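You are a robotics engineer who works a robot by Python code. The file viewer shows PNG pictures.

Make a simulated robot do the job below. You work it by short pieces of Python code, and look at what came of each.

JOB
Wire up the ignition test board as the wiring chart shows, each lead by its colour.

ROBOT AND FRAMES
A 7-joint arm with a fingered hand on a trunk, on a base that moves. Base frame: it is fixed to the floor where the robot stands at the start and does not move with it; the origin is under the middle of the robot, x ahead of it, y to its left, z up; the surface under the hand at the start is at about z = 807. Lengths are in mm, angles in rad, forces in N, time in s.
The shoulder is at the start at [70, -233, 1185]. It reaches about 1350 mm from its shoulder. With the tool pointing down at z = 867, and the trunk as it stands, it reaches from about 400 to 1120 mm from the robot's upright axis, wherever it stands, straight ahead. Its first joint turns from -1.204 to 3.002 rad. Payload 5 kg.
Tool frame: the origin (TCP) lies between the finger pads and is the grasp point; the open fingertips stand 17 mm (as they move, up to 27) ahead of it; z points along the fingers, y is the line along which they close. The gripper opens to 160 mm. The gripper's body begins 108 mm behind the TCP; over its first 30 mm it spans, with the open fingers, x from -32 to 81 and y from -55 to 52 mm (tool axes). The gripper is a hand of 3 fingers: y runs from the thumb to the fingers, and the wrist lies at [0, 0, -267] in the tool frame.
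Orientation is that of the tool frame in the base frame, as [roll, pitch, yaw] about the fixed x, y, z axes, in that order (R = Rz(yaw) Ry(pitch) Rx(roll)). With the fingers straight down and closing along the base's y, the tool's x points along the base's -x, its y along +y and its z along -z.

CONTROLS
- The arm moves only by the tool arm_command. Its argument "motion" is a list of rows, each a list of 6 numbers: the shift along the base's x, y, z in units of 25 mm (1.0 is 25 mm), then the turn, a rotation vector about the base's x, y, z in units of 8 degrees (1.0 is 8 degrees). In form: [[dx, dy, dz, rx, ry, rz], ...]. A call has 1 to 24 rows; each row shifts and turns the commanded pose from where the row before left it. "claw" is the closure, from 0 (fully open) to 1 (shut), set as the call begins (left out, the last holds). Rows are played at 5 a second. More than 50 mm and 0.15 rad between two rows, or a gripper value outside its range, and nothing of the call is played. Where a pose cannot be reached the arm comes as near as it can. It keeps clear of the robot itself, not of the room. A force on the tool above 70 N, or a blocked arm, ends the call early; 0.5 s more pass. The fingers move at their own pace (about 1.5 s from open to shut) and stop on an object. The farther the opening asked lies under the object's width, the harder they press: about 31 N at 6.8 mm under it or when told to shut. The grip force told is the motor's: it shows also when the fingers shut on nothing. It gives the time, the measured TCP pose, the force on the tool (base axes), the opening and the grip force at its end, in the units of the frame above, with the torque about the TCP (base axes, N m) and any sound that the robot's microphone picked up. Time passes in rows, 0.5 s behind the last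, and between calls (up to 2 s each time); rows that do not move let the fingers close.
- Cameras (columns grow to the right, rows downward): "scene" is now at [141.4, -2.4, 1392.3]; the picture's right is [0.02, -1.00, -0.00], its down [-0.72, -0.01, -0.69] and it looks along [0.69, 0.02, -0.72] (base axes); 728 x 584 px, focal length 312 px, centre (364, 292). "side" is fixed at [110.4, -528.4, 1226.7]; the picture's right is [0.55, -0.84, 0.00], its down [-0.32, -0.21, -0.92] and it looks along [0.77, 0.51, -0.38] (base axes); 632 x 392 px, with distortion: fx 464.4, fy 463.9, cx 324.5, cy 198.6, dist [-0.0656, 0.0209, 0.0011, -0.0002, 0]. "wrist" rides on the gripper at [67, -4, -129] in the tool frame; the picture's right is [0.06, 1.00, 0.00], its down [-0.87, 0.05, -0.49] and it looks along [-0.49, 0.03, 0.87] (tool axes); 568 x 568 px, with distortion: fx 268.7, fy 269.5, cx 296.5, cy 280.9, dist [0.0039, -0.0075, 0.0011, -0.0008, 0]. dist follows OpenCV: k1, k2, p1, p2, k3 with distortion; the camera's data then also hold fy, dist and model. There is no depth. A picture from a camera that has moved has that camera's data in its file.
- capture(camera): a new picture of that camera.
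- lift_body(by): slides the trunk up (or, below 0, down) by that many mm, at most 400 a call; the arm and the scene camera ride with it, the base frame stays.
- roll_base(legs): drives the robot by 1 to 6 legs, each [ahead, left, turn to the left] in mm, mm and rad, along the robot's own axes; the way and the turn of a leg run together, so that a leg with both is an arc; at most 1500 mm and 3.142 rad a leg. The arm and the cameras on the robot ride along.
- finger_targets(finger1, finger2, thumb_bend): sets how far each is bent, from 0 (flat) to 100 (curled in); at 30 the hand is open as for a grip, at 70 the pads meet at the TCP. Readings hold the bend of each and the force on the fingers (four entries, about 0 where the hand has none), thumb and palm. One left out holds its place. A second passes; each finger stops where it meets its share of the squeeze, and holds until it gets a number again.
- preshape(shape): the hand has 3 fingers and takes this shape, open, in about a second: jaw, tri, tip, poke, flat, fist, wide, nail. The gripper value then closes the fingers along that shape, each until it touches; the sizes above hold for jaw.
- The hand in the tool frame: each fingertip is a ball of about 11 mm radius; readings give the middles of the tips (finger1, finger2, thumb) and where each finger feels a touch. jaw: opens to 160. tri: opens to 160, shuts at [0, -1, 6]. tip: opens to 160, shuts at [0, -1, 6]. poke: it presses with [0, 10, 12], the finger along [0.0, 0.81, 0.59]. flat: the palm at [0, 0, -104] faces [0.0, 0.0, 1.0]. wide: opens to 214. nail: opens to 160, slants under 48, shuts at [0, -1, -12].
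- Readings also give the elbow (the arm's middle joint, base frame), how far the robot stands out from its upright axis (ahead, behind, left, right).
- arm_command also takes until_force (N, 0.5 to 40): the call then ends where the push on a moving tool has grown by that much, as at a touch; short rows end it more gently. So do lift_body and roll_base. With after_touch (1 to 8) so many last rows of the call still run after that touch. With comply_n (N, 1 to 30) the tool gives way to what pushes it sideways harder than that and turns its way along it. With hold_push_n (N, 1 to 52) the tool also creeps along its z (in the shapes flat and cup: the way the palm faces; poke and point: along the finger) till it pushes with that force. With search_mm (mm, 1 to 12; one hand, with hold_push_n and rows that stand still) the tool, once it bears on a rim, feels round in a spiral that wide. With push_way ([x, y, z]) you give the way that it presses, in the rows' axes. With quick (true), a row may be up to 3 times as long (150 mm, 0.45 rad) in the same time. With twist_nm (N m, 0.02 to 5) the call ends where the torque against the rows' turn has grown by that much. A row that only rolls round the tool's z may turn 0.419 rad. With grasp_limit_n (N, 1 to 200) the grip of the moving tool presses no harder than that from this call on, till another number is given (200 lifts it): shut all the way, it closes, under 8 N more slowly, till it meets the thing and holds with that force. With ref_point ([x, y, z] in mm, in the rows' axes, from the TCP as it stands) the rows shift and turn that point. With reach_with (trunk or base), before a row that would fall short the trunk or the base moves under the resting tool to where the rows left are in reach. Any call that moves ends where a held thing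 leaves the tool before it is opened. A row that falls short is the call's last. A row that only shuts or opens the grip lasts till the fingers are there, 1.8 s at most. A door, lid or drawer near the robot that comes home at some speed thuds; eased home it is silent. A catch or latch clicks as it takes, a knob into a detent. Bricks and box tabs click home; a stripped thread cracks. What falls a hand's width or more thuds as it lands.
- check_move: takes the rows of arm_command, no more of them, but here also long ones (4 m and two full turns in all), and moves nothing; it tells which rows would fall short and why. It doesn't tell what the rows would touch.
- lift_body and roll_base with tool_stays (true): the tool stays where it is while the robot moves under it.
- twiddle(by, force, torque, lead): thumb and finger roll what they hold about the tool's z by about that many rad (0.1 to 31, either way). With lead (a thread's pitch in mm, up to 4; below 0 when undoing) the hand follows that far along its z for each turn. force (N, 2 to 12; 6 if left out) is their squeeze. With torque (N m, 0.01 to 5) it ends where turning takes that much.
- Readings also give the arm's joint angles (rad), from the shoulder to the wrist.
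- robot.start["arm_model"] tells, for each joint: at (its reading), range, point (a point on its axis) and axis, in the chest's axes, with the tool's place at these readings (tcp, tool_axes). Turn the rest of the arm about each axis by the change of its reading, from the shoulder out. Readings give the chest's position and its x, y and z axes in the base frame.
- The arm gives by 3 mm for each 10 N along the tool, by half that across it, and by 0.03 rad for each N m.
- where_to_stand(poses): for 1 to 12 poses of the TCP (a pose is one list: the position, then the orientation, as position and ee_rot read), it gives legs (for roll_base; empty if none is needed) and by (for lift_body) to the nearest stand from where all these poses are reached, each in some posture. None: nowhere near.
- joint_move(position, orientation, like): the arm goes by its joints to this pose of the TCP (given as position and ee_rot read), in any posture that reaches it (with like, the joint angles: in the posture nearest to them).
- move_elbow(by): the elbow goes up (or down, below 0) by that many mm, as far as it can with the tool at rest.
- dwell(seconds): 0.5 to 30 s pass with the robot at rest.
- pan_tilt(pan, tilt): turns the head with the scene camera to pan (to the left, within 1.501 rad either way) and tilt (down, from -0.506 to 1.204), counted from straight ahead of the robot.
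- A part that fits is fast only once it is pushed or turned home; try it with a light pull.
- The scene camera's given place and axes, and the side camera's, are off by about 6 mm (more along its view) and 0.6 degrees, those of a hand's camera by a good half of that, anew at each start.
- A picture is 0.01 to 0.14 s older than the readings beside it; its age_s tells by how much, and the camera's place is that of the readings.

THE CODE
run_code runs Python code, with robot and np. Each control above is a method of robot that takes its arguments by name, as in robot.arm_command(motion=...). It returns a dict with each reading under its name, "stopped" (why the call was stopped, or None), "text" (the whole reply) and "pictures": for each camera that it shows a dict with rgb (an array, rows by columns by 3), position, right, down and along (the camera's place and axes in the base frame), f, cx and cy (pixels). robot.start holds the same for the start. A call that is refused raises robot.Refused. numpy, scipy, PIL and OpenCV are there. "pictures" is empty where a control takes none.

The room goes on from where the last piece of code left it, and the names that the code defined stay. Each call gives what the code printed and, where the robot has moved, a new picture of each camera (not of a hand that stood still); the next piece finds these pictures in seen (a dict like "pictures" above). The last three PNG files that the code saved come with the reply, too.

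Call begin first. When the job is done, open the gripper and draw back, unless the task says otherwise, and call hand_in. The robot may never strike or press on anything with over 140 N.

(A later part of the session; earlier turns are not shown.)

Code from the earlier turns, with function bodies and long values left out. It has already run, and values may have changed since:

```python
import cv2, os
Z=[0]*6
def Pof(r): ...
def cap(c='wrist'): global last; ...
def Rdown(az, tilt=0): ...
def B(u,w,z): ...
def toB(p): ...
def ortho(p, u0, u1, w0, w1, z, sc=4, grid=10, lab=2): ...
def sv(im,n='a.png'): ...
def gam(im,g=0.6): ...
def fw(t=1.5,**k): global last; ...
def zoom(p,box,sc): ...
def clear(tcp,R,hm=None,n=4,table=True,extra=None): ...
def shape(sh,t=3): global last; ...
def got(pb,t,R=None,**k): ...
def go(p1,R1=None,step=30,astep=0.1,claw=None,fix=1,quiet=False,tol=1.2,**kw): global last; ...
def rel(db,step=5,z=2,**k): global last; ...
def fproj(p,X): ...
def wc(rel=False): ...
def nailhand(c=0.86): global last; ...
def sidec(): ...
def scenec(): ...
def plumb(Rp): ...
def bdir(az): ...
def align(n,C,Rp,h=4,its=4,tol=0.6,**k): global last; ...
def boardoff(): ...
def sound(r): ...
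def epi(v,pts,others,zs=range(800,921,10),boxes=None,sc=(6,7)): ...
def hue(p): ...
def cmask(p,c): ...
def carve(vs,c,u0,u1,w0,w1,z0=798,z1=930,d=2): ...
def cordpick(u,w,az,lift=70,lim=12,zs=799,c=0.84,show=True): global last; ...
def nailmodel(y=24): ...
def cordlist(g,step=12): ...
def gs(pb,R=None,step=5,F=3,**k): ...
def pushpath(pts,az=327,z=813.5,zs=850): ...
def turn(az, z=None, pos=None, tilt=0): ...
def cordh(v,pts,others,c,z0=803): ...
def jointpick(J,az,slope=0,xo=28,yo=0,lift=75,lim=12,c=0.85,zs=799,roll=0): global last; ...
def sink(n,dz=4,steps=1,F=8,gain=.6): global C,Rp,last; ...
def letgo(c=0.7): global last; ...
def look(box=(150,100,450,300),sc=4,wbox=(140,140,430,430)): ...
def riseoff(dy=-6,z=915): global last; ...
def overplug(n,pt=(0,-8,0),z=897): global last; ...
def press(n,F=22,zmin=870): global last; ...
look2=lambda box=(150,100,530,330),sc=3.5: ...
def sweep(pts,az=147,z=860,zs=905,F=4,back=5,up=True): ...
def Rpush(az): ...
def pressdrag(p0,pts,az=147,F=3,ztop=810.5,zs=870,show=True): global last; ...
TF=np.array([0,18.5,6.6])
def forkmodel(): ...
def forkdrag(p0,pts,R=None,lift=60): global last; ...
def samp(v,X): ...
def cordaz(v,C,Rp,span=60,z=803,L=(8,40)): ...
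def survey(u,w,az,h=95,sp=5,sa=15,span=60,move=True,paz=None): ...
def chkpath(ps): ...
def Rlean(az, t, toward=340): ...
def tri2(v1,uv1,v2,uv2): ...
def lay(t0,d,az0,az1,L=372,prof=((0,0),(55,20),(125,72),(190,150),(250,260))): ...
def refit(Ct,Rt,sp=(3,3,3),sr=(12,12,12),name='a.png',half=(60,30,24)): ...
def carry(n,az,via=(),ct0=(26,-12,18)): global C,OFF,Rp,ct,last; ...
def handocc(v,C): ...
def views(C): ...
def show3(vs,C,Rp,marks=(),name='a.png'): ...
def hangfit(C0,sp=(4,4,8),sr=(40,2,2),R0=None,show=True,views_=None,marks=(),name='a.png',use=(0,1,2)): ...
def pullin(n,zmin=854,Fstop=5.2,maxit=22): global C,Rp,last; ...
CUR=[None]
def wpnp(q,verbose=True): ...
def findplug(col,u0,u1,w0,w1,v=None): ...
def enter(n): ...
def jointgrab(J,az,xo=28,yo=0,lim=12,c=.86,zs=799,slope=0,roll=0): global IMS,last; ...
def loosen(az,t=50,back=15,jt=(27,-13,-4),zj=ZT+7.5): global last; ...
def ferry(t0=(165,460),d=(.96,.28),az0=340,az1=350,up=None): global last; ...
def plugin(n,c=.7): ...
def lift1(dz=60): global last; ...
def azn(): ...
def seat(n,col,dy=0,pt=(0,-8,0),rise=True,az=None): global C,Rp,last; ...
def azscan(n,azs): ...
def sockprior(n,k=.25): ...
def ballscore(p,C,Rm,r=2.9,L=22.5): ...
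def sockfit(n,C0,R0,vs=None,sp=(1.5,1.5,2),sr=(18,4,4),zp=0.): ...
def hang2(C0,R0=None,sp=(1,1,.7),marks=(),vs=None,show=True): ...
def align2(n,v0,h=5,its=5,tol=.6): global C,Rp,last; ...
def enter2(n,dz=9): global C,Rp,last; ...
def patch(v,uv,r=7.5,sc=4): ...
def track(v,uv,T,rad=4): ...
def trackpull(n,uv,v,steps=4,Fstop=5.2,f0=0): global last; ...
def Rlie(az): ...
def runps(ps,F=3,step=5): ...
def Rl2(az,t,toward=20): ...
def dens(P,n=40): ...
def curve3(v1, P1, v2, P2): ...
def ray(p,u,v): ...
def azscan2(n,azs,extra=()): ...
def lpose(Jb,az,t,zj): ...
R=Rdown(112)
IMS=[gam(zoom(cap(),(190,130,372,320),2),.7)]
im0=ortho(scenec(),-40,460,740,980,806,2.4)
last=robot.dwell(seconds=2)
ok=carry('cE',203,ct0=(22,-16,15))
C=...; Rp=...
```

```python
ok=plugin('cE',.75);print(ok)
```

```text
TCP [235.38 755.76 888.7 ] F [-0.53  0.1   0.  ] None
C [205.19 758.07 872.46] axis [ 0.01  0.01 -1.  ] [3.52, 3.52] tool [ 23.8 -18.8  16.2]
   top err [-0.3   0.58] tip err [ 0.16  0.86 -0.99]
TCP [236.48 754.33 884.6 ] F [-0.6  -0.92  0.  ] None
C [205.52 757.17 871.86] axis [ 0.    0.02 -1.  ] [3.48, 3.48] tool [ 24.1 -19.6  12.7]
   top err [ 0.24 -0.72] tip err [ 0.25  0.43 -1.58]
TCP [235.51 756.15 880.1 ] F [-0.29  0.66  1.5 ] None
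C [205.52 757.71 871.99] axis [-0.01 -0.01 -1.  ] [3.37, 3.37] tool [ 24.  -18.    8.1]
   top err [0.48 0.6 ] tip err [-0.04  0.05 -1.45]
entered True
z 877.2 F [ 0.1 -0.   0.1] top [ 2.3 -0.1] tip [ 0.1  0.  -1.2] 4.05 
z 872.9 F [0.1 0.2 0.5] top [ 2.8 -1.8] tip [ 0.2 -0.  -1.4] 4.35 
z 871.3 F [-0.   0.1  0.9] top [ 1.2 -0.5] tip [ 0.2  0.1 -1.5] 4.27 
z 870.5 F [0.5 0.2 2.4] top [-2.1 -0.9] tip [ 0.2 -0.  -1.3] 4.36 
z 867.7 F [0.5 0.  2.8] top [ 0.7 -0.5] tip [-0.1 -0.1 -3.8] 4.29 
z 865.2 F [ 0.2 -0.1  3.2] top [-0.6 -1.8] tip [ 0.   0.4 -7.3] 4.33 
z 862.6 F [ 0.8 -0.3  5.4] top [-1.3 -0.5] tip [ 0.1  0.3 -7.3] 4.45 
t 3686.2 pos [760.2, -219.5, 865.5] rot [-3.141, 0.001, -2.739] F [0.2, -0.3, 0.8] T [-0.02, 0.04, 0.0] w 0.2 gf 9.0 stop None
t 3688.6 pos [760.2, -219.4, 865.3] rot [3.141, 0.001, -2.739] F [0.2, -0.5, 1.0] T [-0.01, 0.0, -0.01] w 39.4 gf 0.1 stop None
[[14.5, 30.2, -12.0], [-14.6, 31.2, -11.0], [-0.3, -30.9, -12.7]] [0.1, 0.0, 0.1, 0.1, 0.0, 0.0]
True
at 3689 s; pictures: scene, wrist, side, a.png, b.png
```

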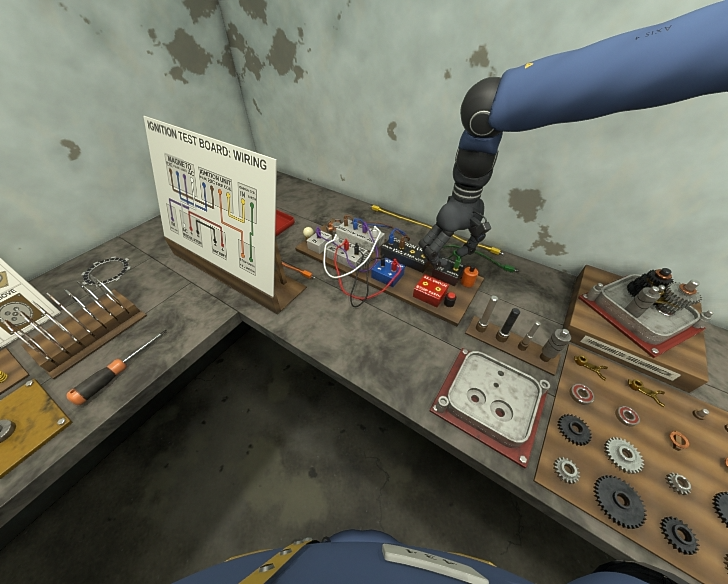

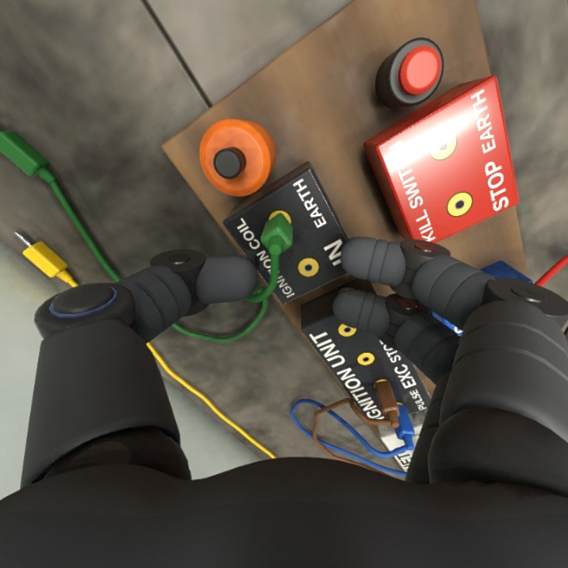

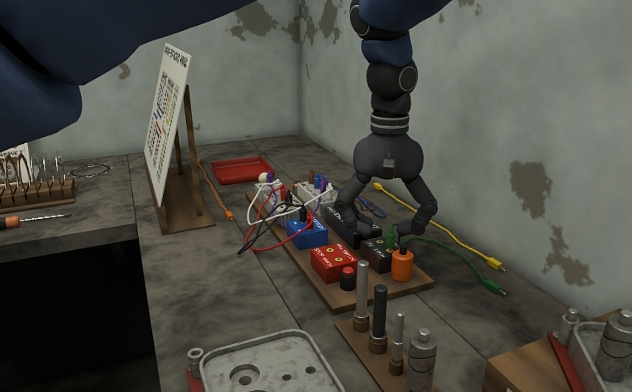

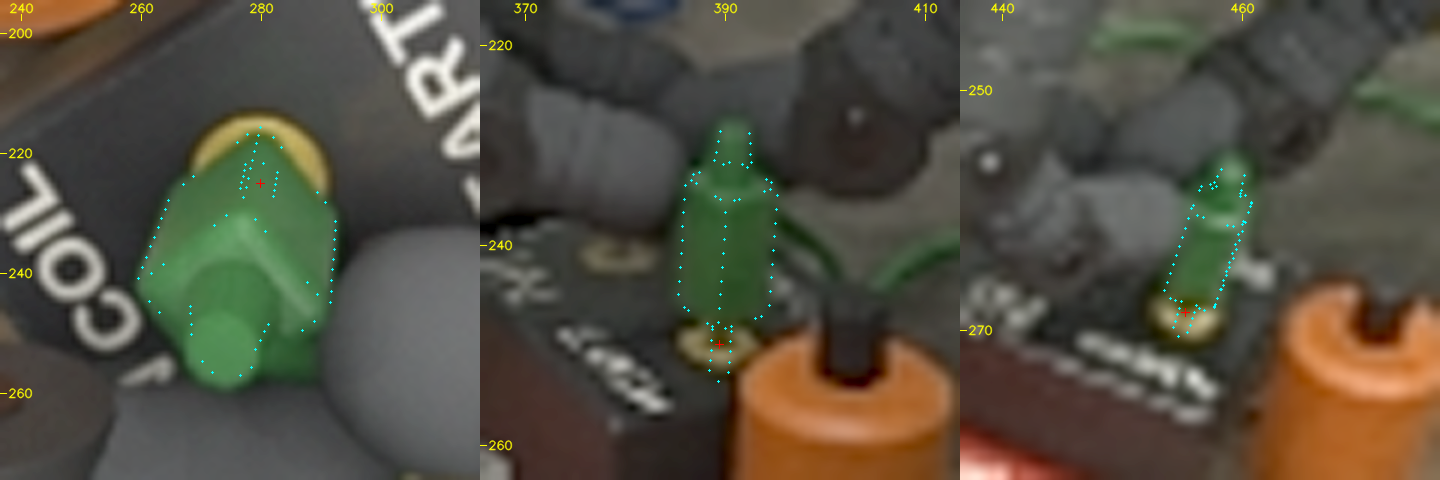

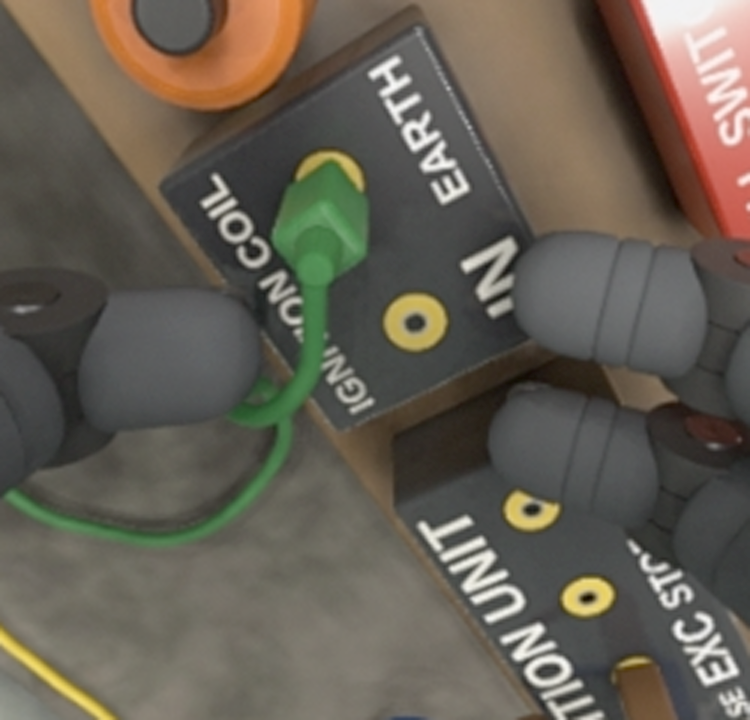

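```python
seat('cE','green',az=azn())
```

```text
t 3692.3 pos [760.9, -220.3, 914.7] rot [3.141, 0.001, -2.739] F [-0.3, -0.5, 0.3] T [-0.02, 0.01, -0.02] w 39.4 gf 0.0 stop None
before [205.01 757.08 866.5 ] [ 0.01  0.02 -1.  ] [4.05, 4.05]
off [-0.17  1.39  0.  ]
err [ 1.38  0.   -1.  ]
  z 889.3 [-0.22 -0.34  0.7 ]  
  z 886.8 [ 0.   0.  -0.7]  
  z 885.1 [-0.33 -0.5  -0.1 ]  
  z 882.7 [0.42 0.09 2.5 ]  
  z 882.2 [ 0.11 -0.19  6.3 ]  
  z 880.4 [ 0.31 -0.44  9.4 ]  
  z 877.1 [-0.78  0.27  7.6 ]  
  z 876.2 [-0.24 -0.56  8.  ]  
  z 876.6 [-1.46  1.43 13.  ]  
  z 874.6 [-1.15  1.35 17.4 ]  
  z 874.1 [-2.13  1.86 23.2 ]  
after [205.23 757.34 857.44] [-0.03 -0.01 -1.  ] [3.4, 3.4]
{'mL': 'purple', 'lIN': 'purple', 'r+': 'red', 'b+': 'red', 'r-': 'black', 'b-': 'black', 'rAC': 'white', 'mAC': 'white', 'mP': 'blue', 'uP': 'blue', 'uE': 'brown', 'mE': 'brown', 'cE': 'green'}
at 3716 s; pictures: scene, wrist, side, c.png
```

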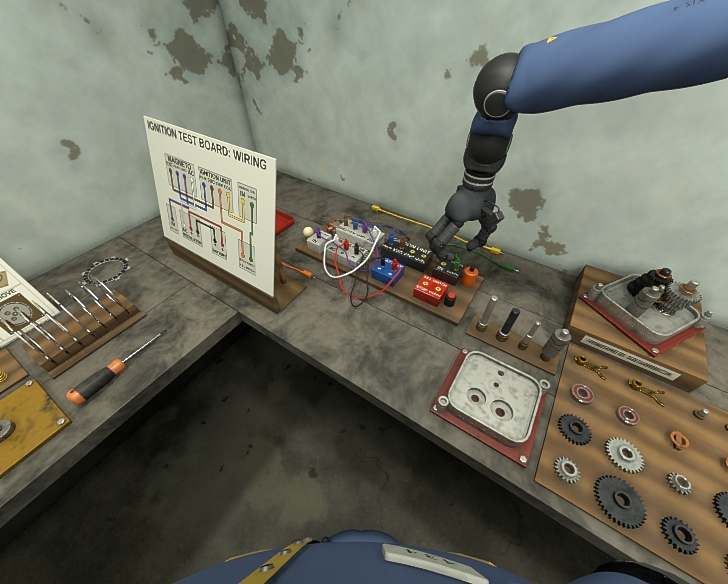

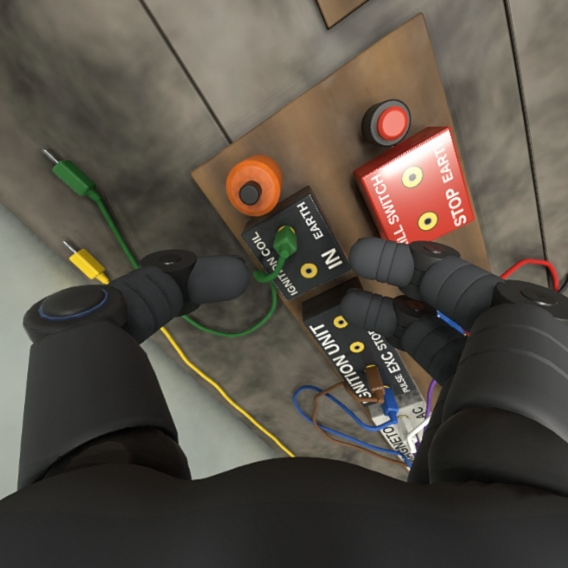

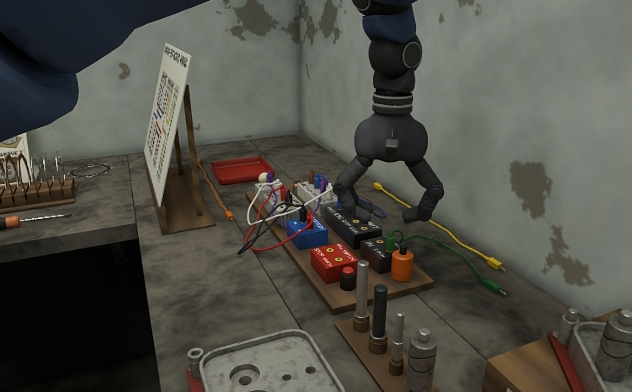

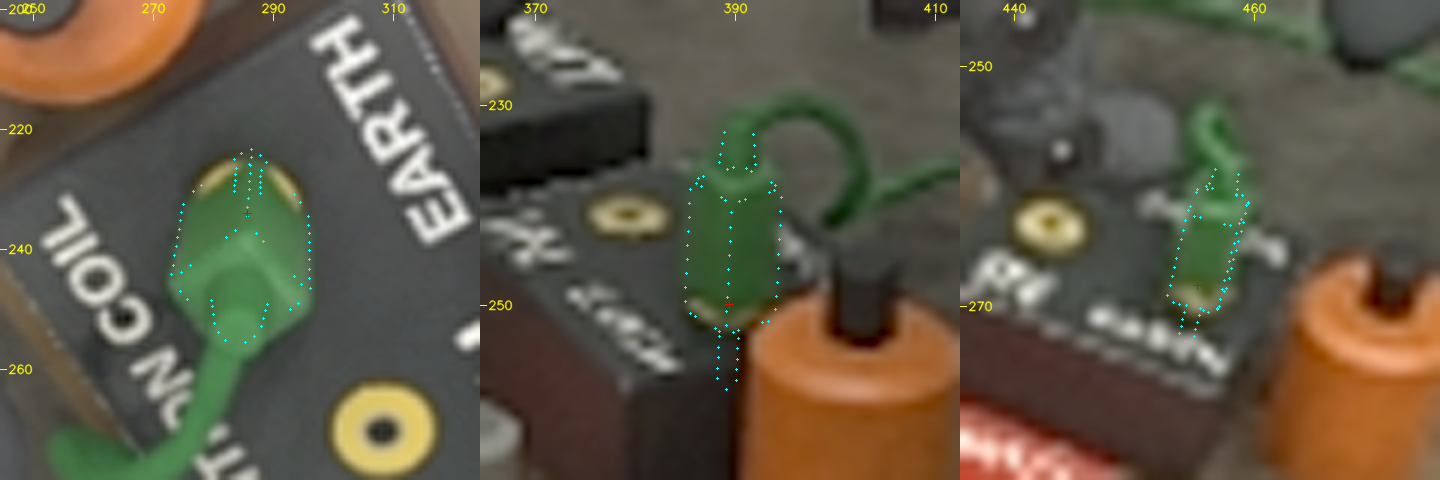

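```python
rel((0,0,30),step=8);last=robot.arm_command(motion=[Z]*4,claw=.86)
gs((170,850,935),Rdown(230),step=10,F=3);gs((135,868,900),Rdown(237),step=8,F=3)
J,a=survey(88,882,237,sp=8,sa=20,move=False)
v1=wpnp(wc(),False);s1=sidec();im=zoom(s1,(410,220,520,310),10)
for z in (802,812):
    for u in range(110,190,10):
        p=fproj(s1,B(u,J[1]+(u-J[0])*np.tan(np.radians(237-a)),z));cv2.circle(im,(int((p[0]+.5-410)*10),int((p[1]+.5-220)*10)),3,(255,0,255) if z==802 else (0,255,255),-1)
sv(im,'b.png')
```

```text
C [ 93.7  887.91 805.38] az 243.7 pitch 0.8 roll 2.5 tip [ 67.38 891.   805.  ] [5.32, 5.32, 5.24]
J [116.04 885.29 805.71] cord az 216.2 score 48
at 3727 s; pictures: scene, wrist, side, a.png, b.png
```

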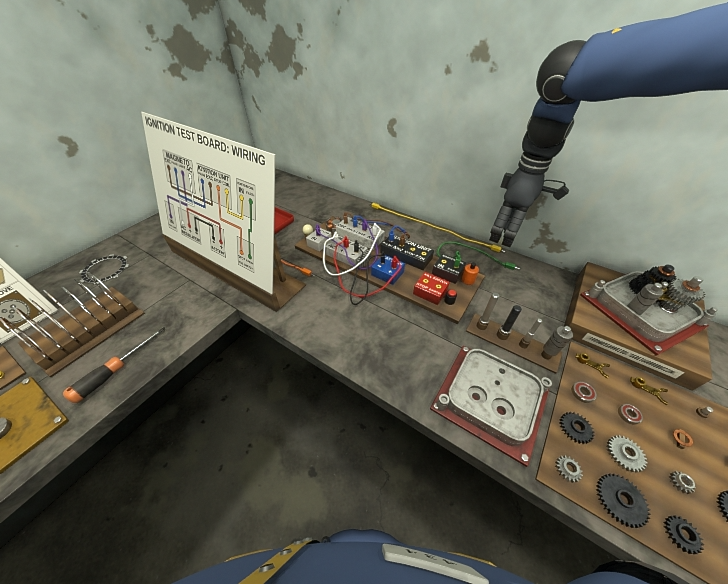

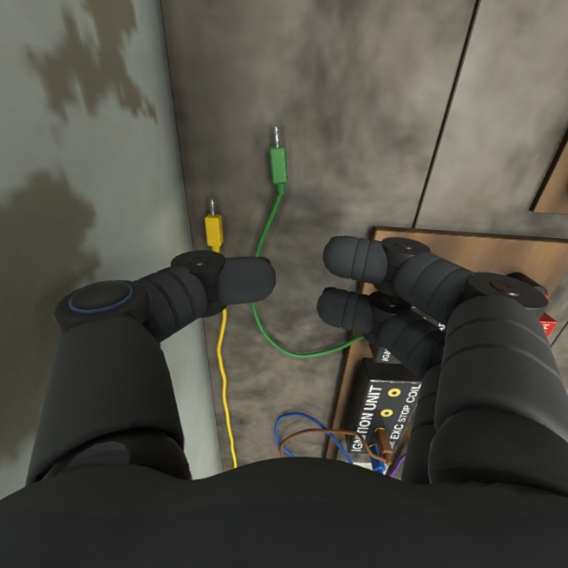

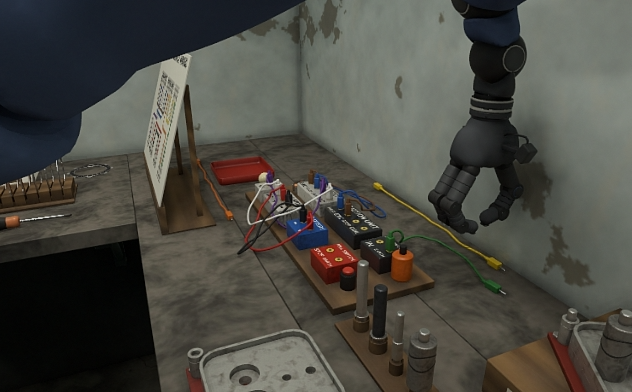

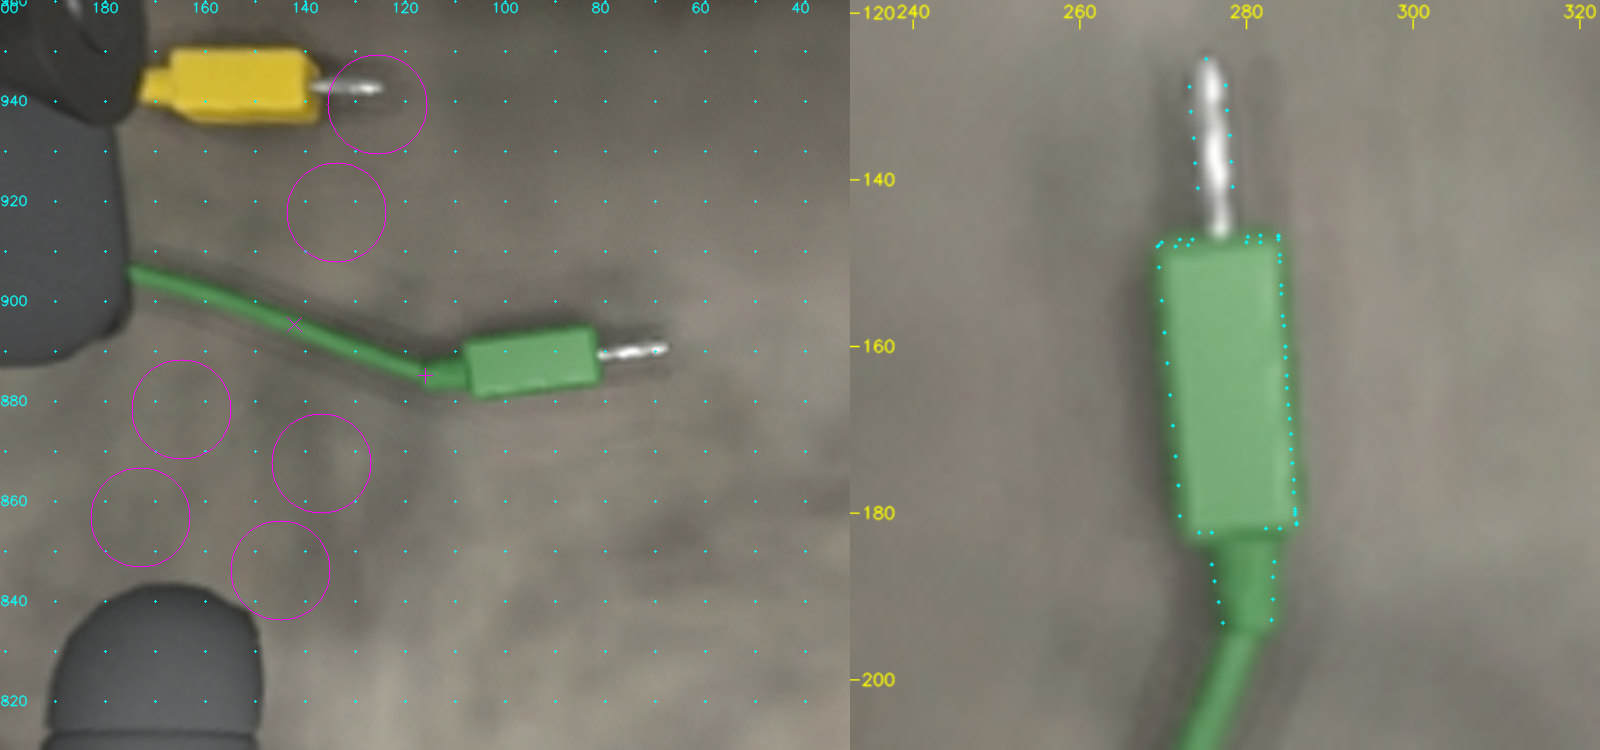

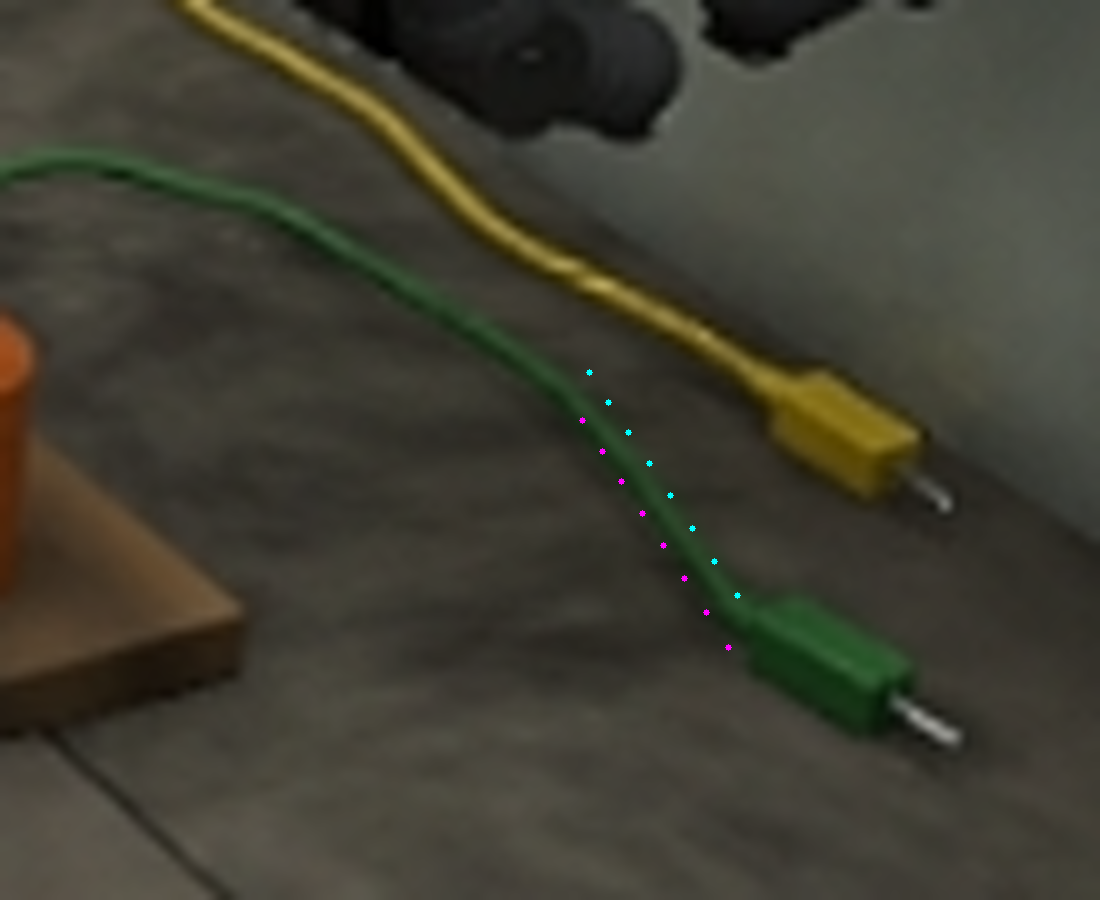

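```python
gs((135,840,930),Rdown(190),step=10,F=3);gs((135,850,925),Rdown(147),step=10,F=3)
last=robot.arm_command(motion=[Z]*2,grasp_limit_n=200)
shape('jaw',3);fw(3,finger1=66,finger2=66,thumb_bend=30)
R=Rpush(138)
for q in ((131,891),(115,872),(100,856)): print(clear(B(*q,811)-R@TF,R,forkmodel(),table=False,n=2))
got((131,891,850),TF,R,quiet=True,step=8,until_force=3)
forkdrag((131,891),[(118,880),(108,868),(98,856)],R)
sv(ortho(wpnp(wc(),False),20,300,790,970,805,3.5),'a.png')
```

```text
jaw [[14.9, 90.3, 6.2], [-15.3, 90.6, 5.7], [-0.9, -91.5, 4.4]]
{'finger1': 66, 'finger2': 66, 'thumb_bend': 30} [[14.7, 18.8, 7.2], [-15.5, 19.1, 6.8], [-0.3, -96.9, 2.8]] [66.0, 66.0, 30.0] [0.0, 0.0, 0.1, 0.1, 0.1, 0.0] w 101.5 gf 0.0 F [-0.2, -0.1, -0.4]
[(11.3, 'wall', 'wrist1'), (62.9, 'base', 'f1_0')]
[(30.3, 'wall', 'wrist1'), (45.0, 'base', 'f1_0')]
[(31.9, 'base', 'f1_0'), (46.3, 'wall', 'wrist1')]
[(11.3, 'wall', 'wrist1'), (62.9, 'base', 'f1_0')]
[(32.6, 'base', 'f1_0'), (46.3, 'wall', 'wrist1')]
t 3754.7 pos [808.0, -388.8, 822.3] rot [-2.967, 0.004, 2.415] F [-0.6, -0.4, -0.8] T [-0.02, 0.0, -0.01] w 99.7 gf 0.1 stop stopped in row 12: the force on the tool changed by as much as was asked; the commanded pose now lies on the row's line, as far along as the tool got
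tip [132.31 892.01 813.89]
[117.14 880.04 812.79] [ 0.36 -0.36 -0.7 ] None
[106.36 866.77 814.19] [-1.01  0.65  0.5 ] None
[ 96.9  855.15 812.59] [0.05 0.8  1.3 ] None
no rings
at 3764 s; pictures: scene, wrist, side, b.png, a.png
```

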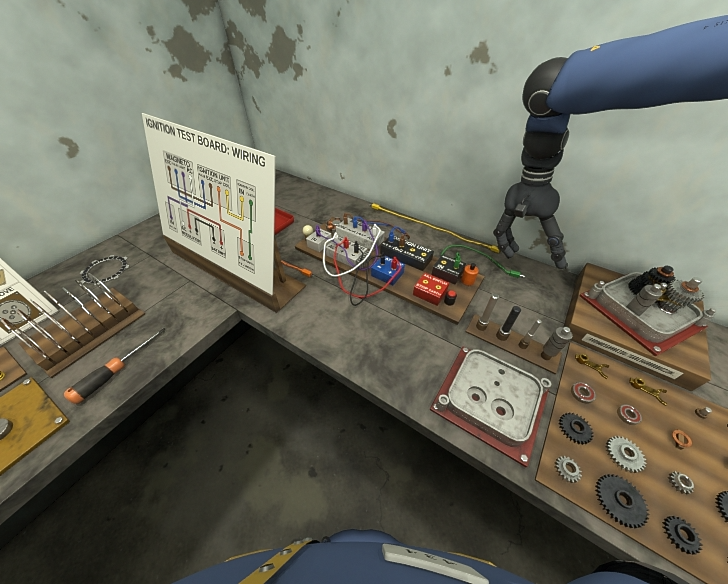

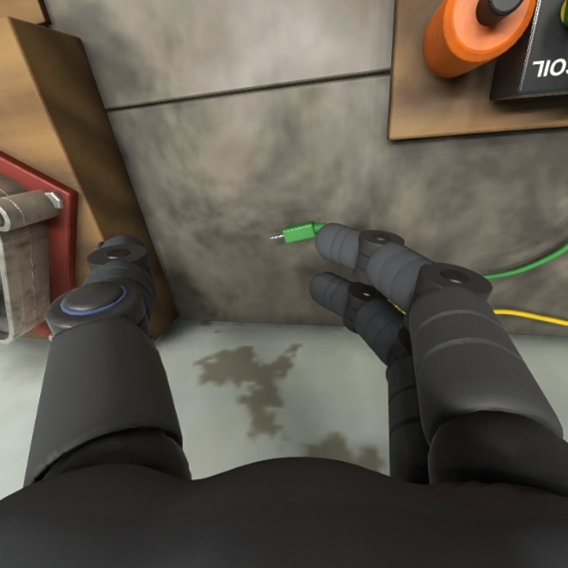

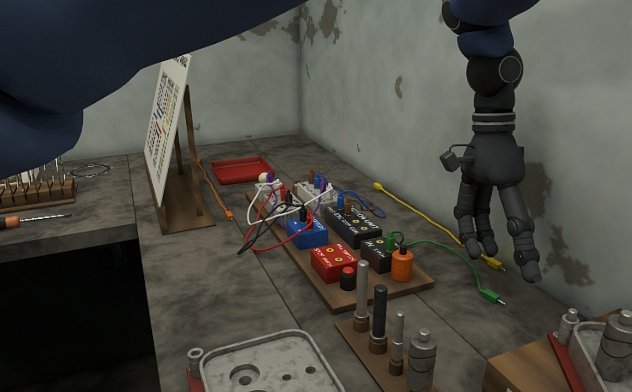

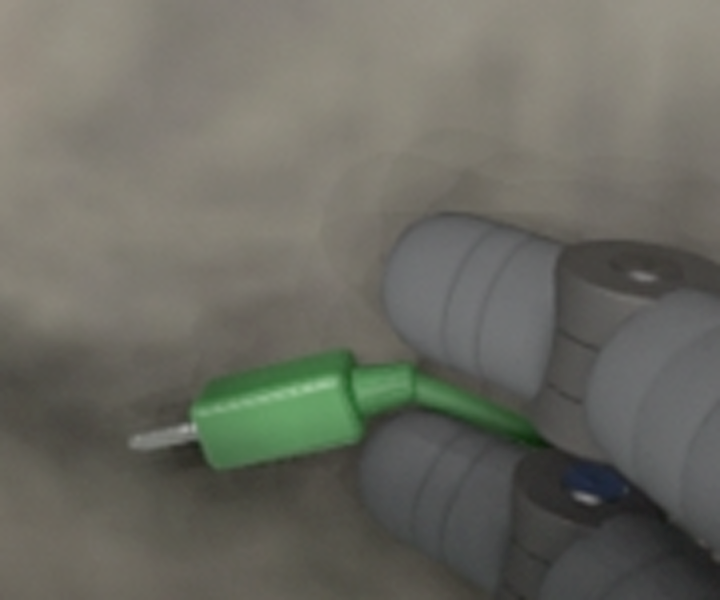

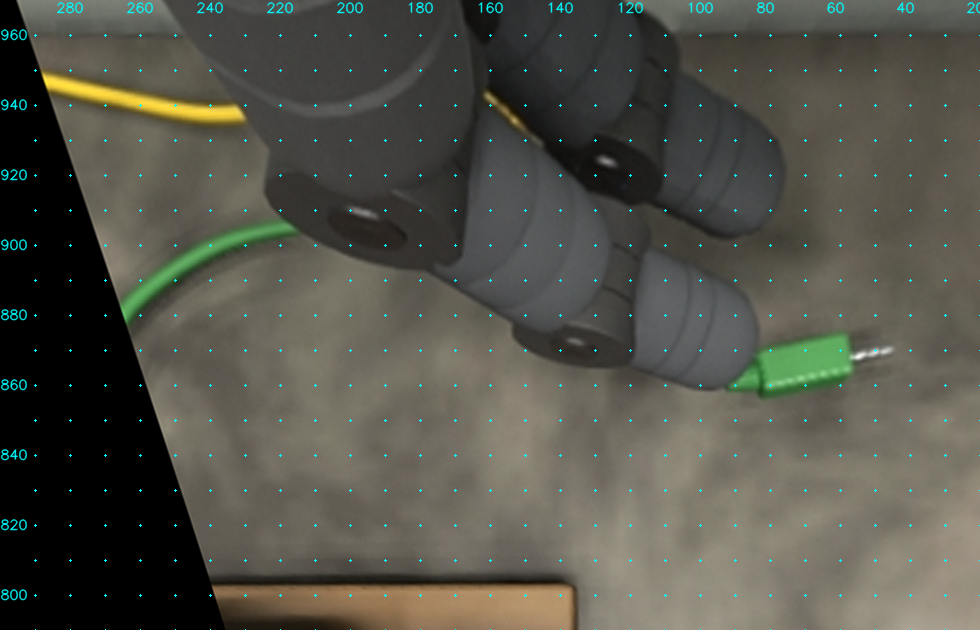

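```python
gs((140,840,925),Rdown(170),step=10,F=3);nailhand(.86)
gs((115,868,897),Rdown(212),step=10,F=3)
J,a=survey(70,865,210,sp=6,sa=20,move=False,paz=250)
for az in (a-5,a,a+5,a+10):
    R=Rdown(az);p=B(J[0],J[1],804)-R@np.array([28,0,-5.]);print(round(az),toB(p),clear(p+[0,0,2],R,nailmodel(22),table=False,n=2))
s1=sidec();im=zoom(s1,(410,230,520,320),10)
for z in (802,812):
    for k in range(0,70,10):
        p=fproj(s1,B(J[0],J[1],z)-Rdown(a)[:,0]*k);cv2.circle(im,(int((p[0]+.5-410)*10),int((p[1]+.5-230)*10)),3,(255,0,255) if z==802 else (0,255,255),-1)
sv(im,'b.png')
```

```text
jaw [[13.9, 91.1, 6.2], [-14.9, 91.1, 5.9], [-0.6, -91.6, 4.1]]
nail [[13.9, 91.1, 6.2], [-14.9, 91.1, 5.9], [-0.6, -91.6, 4.1]]
C [ 72.31 864.39 805.48] az 248.0 pitch 0.1 roll 4.9 tip [ 46.29 869.45 805.41] [5.97, 5.97, 5.97]
J [ 94.39 860.09 805.54] cord az 202.3 score 51
197 [115.96 878.04 799.  ] [(16.7, 'base', 'f1_1'), (20.0, 'wall', 'th1')]
202 [117.44 876.1  799.  ] [(13.7, 'base', 'f1_1'), (18.6, 'wall', 'th1')]
207 [118.74 874.03 799.  ] [(11.4, 'base', 'f1_1'), (17.7, 'wall', 'th1')]
212 [119.85 871.86 799.  ] [(10.1, 'base', 'f1_1'), (17.3, 'wall', 'th1')]
at 3782 s; pictures: scene, wrist, side, a.png, b.png
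```

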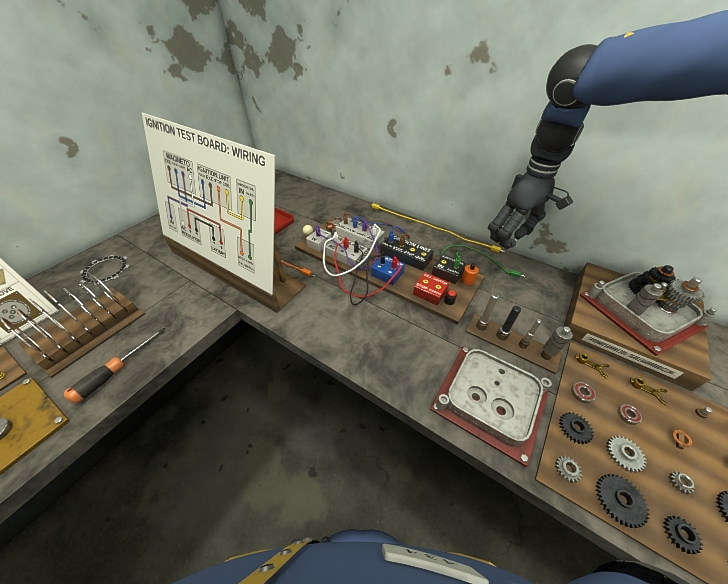

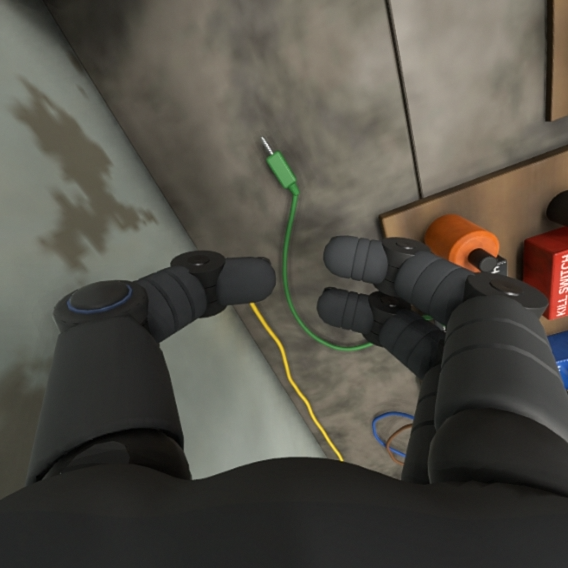

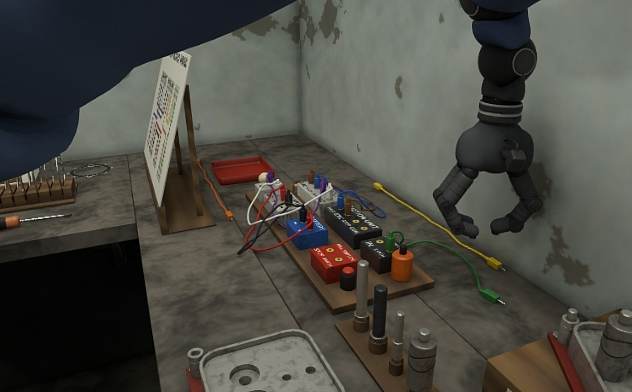

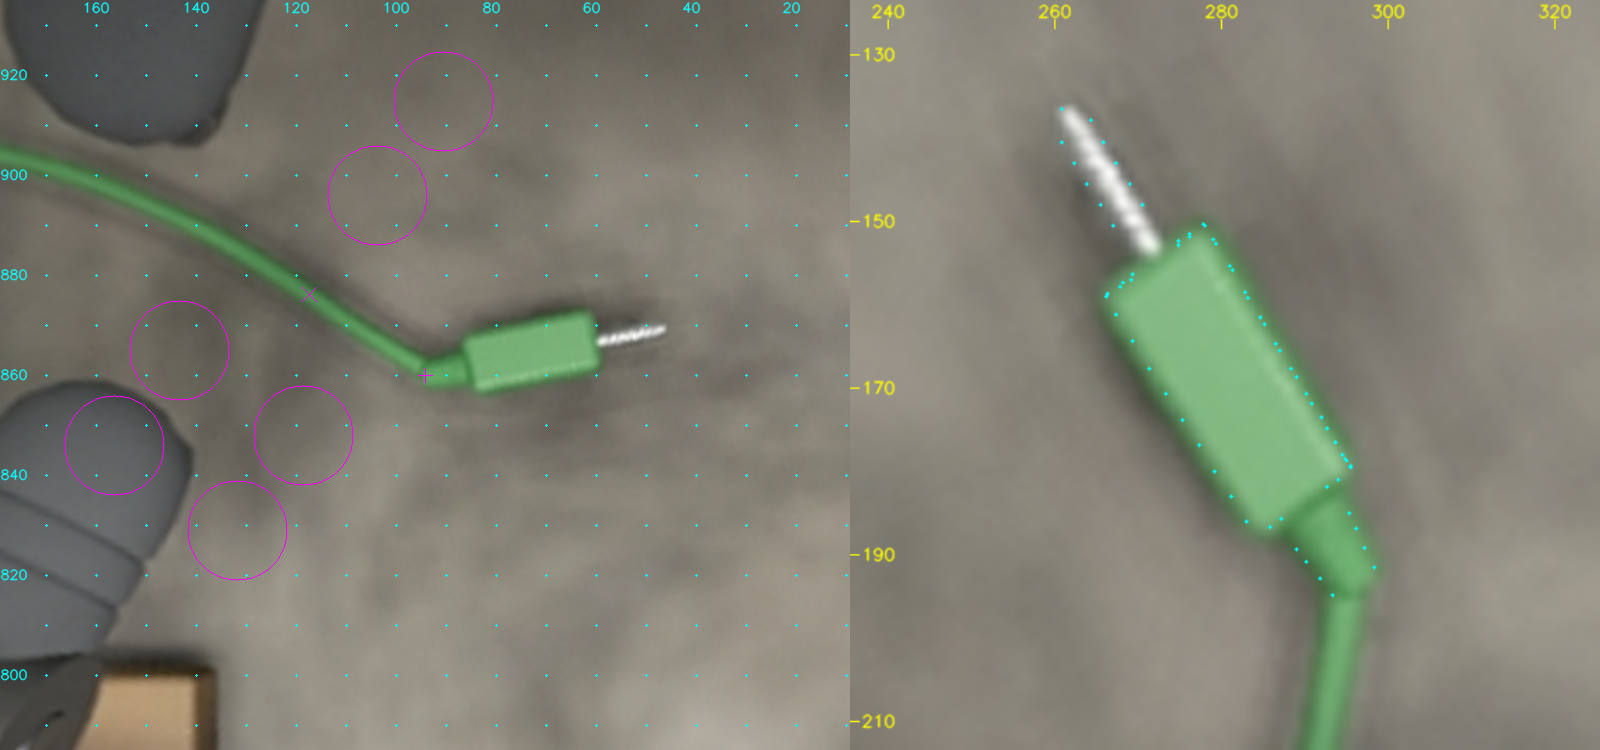

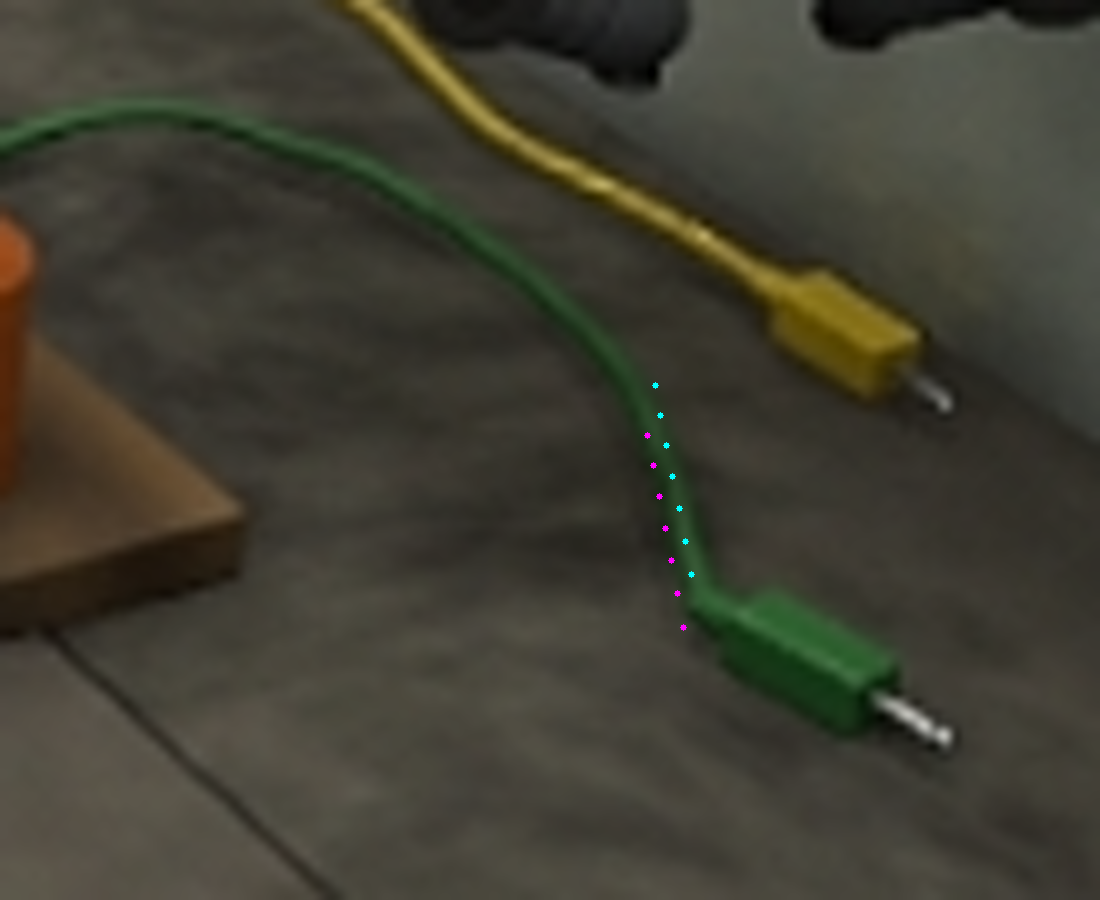

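```python
z=jointgrab(J,203,yo=0,c=.86);print(z,last['fingertips'])
if z<800.6 and not last['stopped'] and last['fingertips'][0][1]>4: lift1(70)
```

```text
[(13.2, 'base', 'f1_1'), (18.3, 'wall', 'th1'), (36.4, 'coil', 'f1_1')]
t 3790.0 pos [801.0, -378.9, 799.3] rot [3.141, 0.002, -2.742] F [0.1, 0.1, 0.3] T [0.02, -0.01, 0.03] w 22.1 gf 0.0 stop stopped in row 16: the force on the tool changed by as much as was asked; the commanded pose now lies on the row's line, as far along as the tool got
[0.1, 0.4, 0.1, 0.1, 2.1, 0.0] [[15.1, 6.7, -12.1], [-14.8, 4.5, -11.3], [0.0, -10.4, -13.3]]
799.3 [[15.1, 6.7, -12.1], [-14.8, 4.5, -11.3], [0.0, -10.4, -13.3]]
t 3797.5 pos [800.8, -377.9, 867.8] rot [-3.141, 0.002, -2.742] F [-0.6, -0.6, -0.8] T [0.03, 0.01, 0.01] w 0.1 gf 20.2 stop None
at 3798 s; pictures: scene, wrist, side, b.png
```

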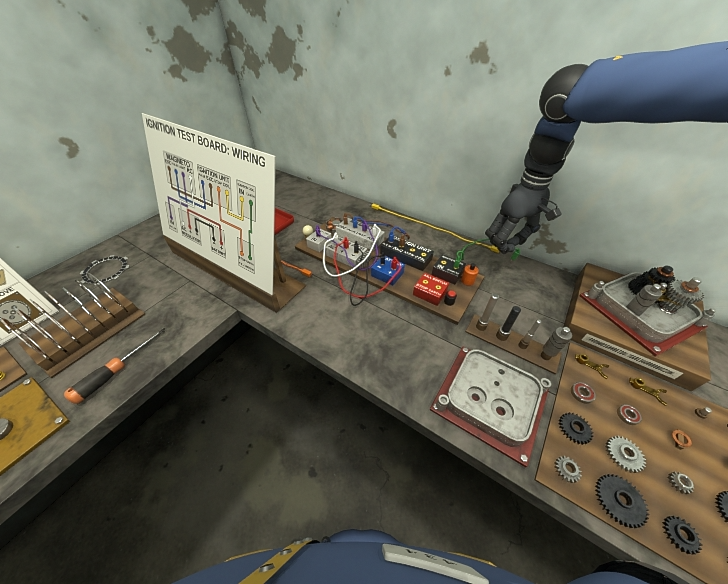

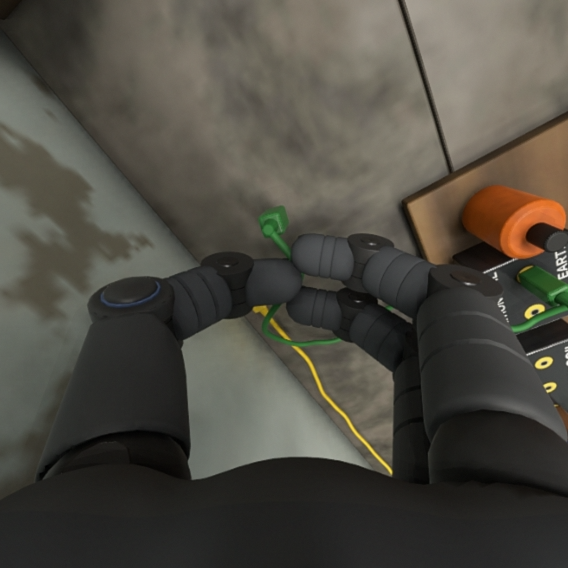

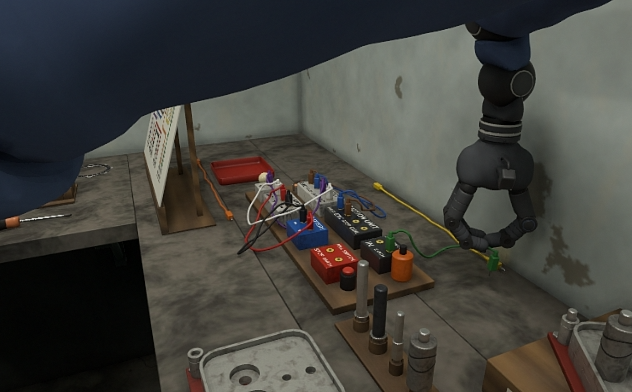

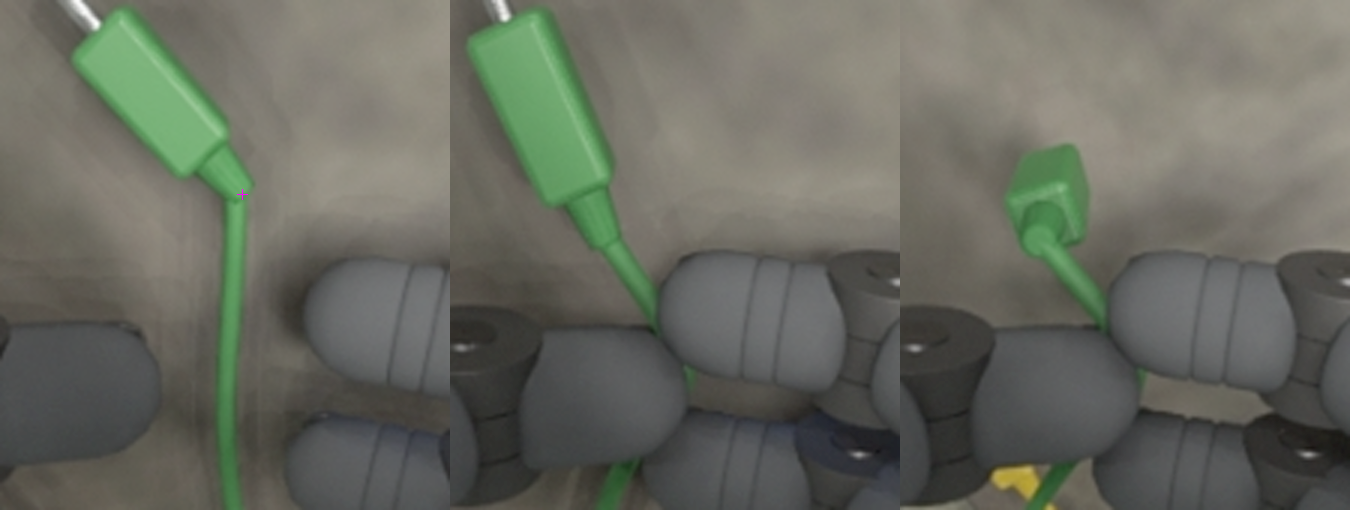

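```python
CUR[0]='kE'
ok=gs((100,835,945),Rdown(185),step=5,F=3) and gs((95,765,955),Rdown(145),step=5,F=3) and gs((130,705,955),Rdown(112),step=5,F=3) and gs((185,695,945),Rdown(102),step=5,F=3)
last=robot.dwell(seconds=2)
if ok: ok=carry('kE',102,ct0=(23,-17,14))
if ok: C,Rp=align('kE',C,Rp,h=5)
```

```text
C [189.86 667.53 933.65] axis [ 0.02 -0.03 -1.  ] [3.11, 3.1] tool [ 22.2 -15.8  12.9]
in tool [ 22.17 -15.79  12.93]
[(9.2, 'kill', 'f1_0'), (10.7, 'coilb', 'f2_0'), (11.9, 'button', 'th0')] [(13.6, 'coilb', 'f2_0'), (14.5, 'button', 'th0')]
C [213.24 664.61 888.54] axis [ 0.    0.02 -1.  ] [4.11, 4.11] tool [ 23.9 -15.8  12.8]
in tool [ 23.91 -15.78  12.76]
C [212.85 666.07 878.45] axis [ 0.    0.02 -1.  ] [4.54, 4.54] tool [ 22.7 -15.5  13.4]
  err [0.2  0.72 5.35]
C [212.37 665.24 878.77] axis [ 0.01  0.01 -1.  ] [4.36, 4.36] tool [ 21.9 -15.8  13.8]
  err [-0.27 -0.12  5.66]
at 3828 s; pictures: scene, wrist, side, a.png
```

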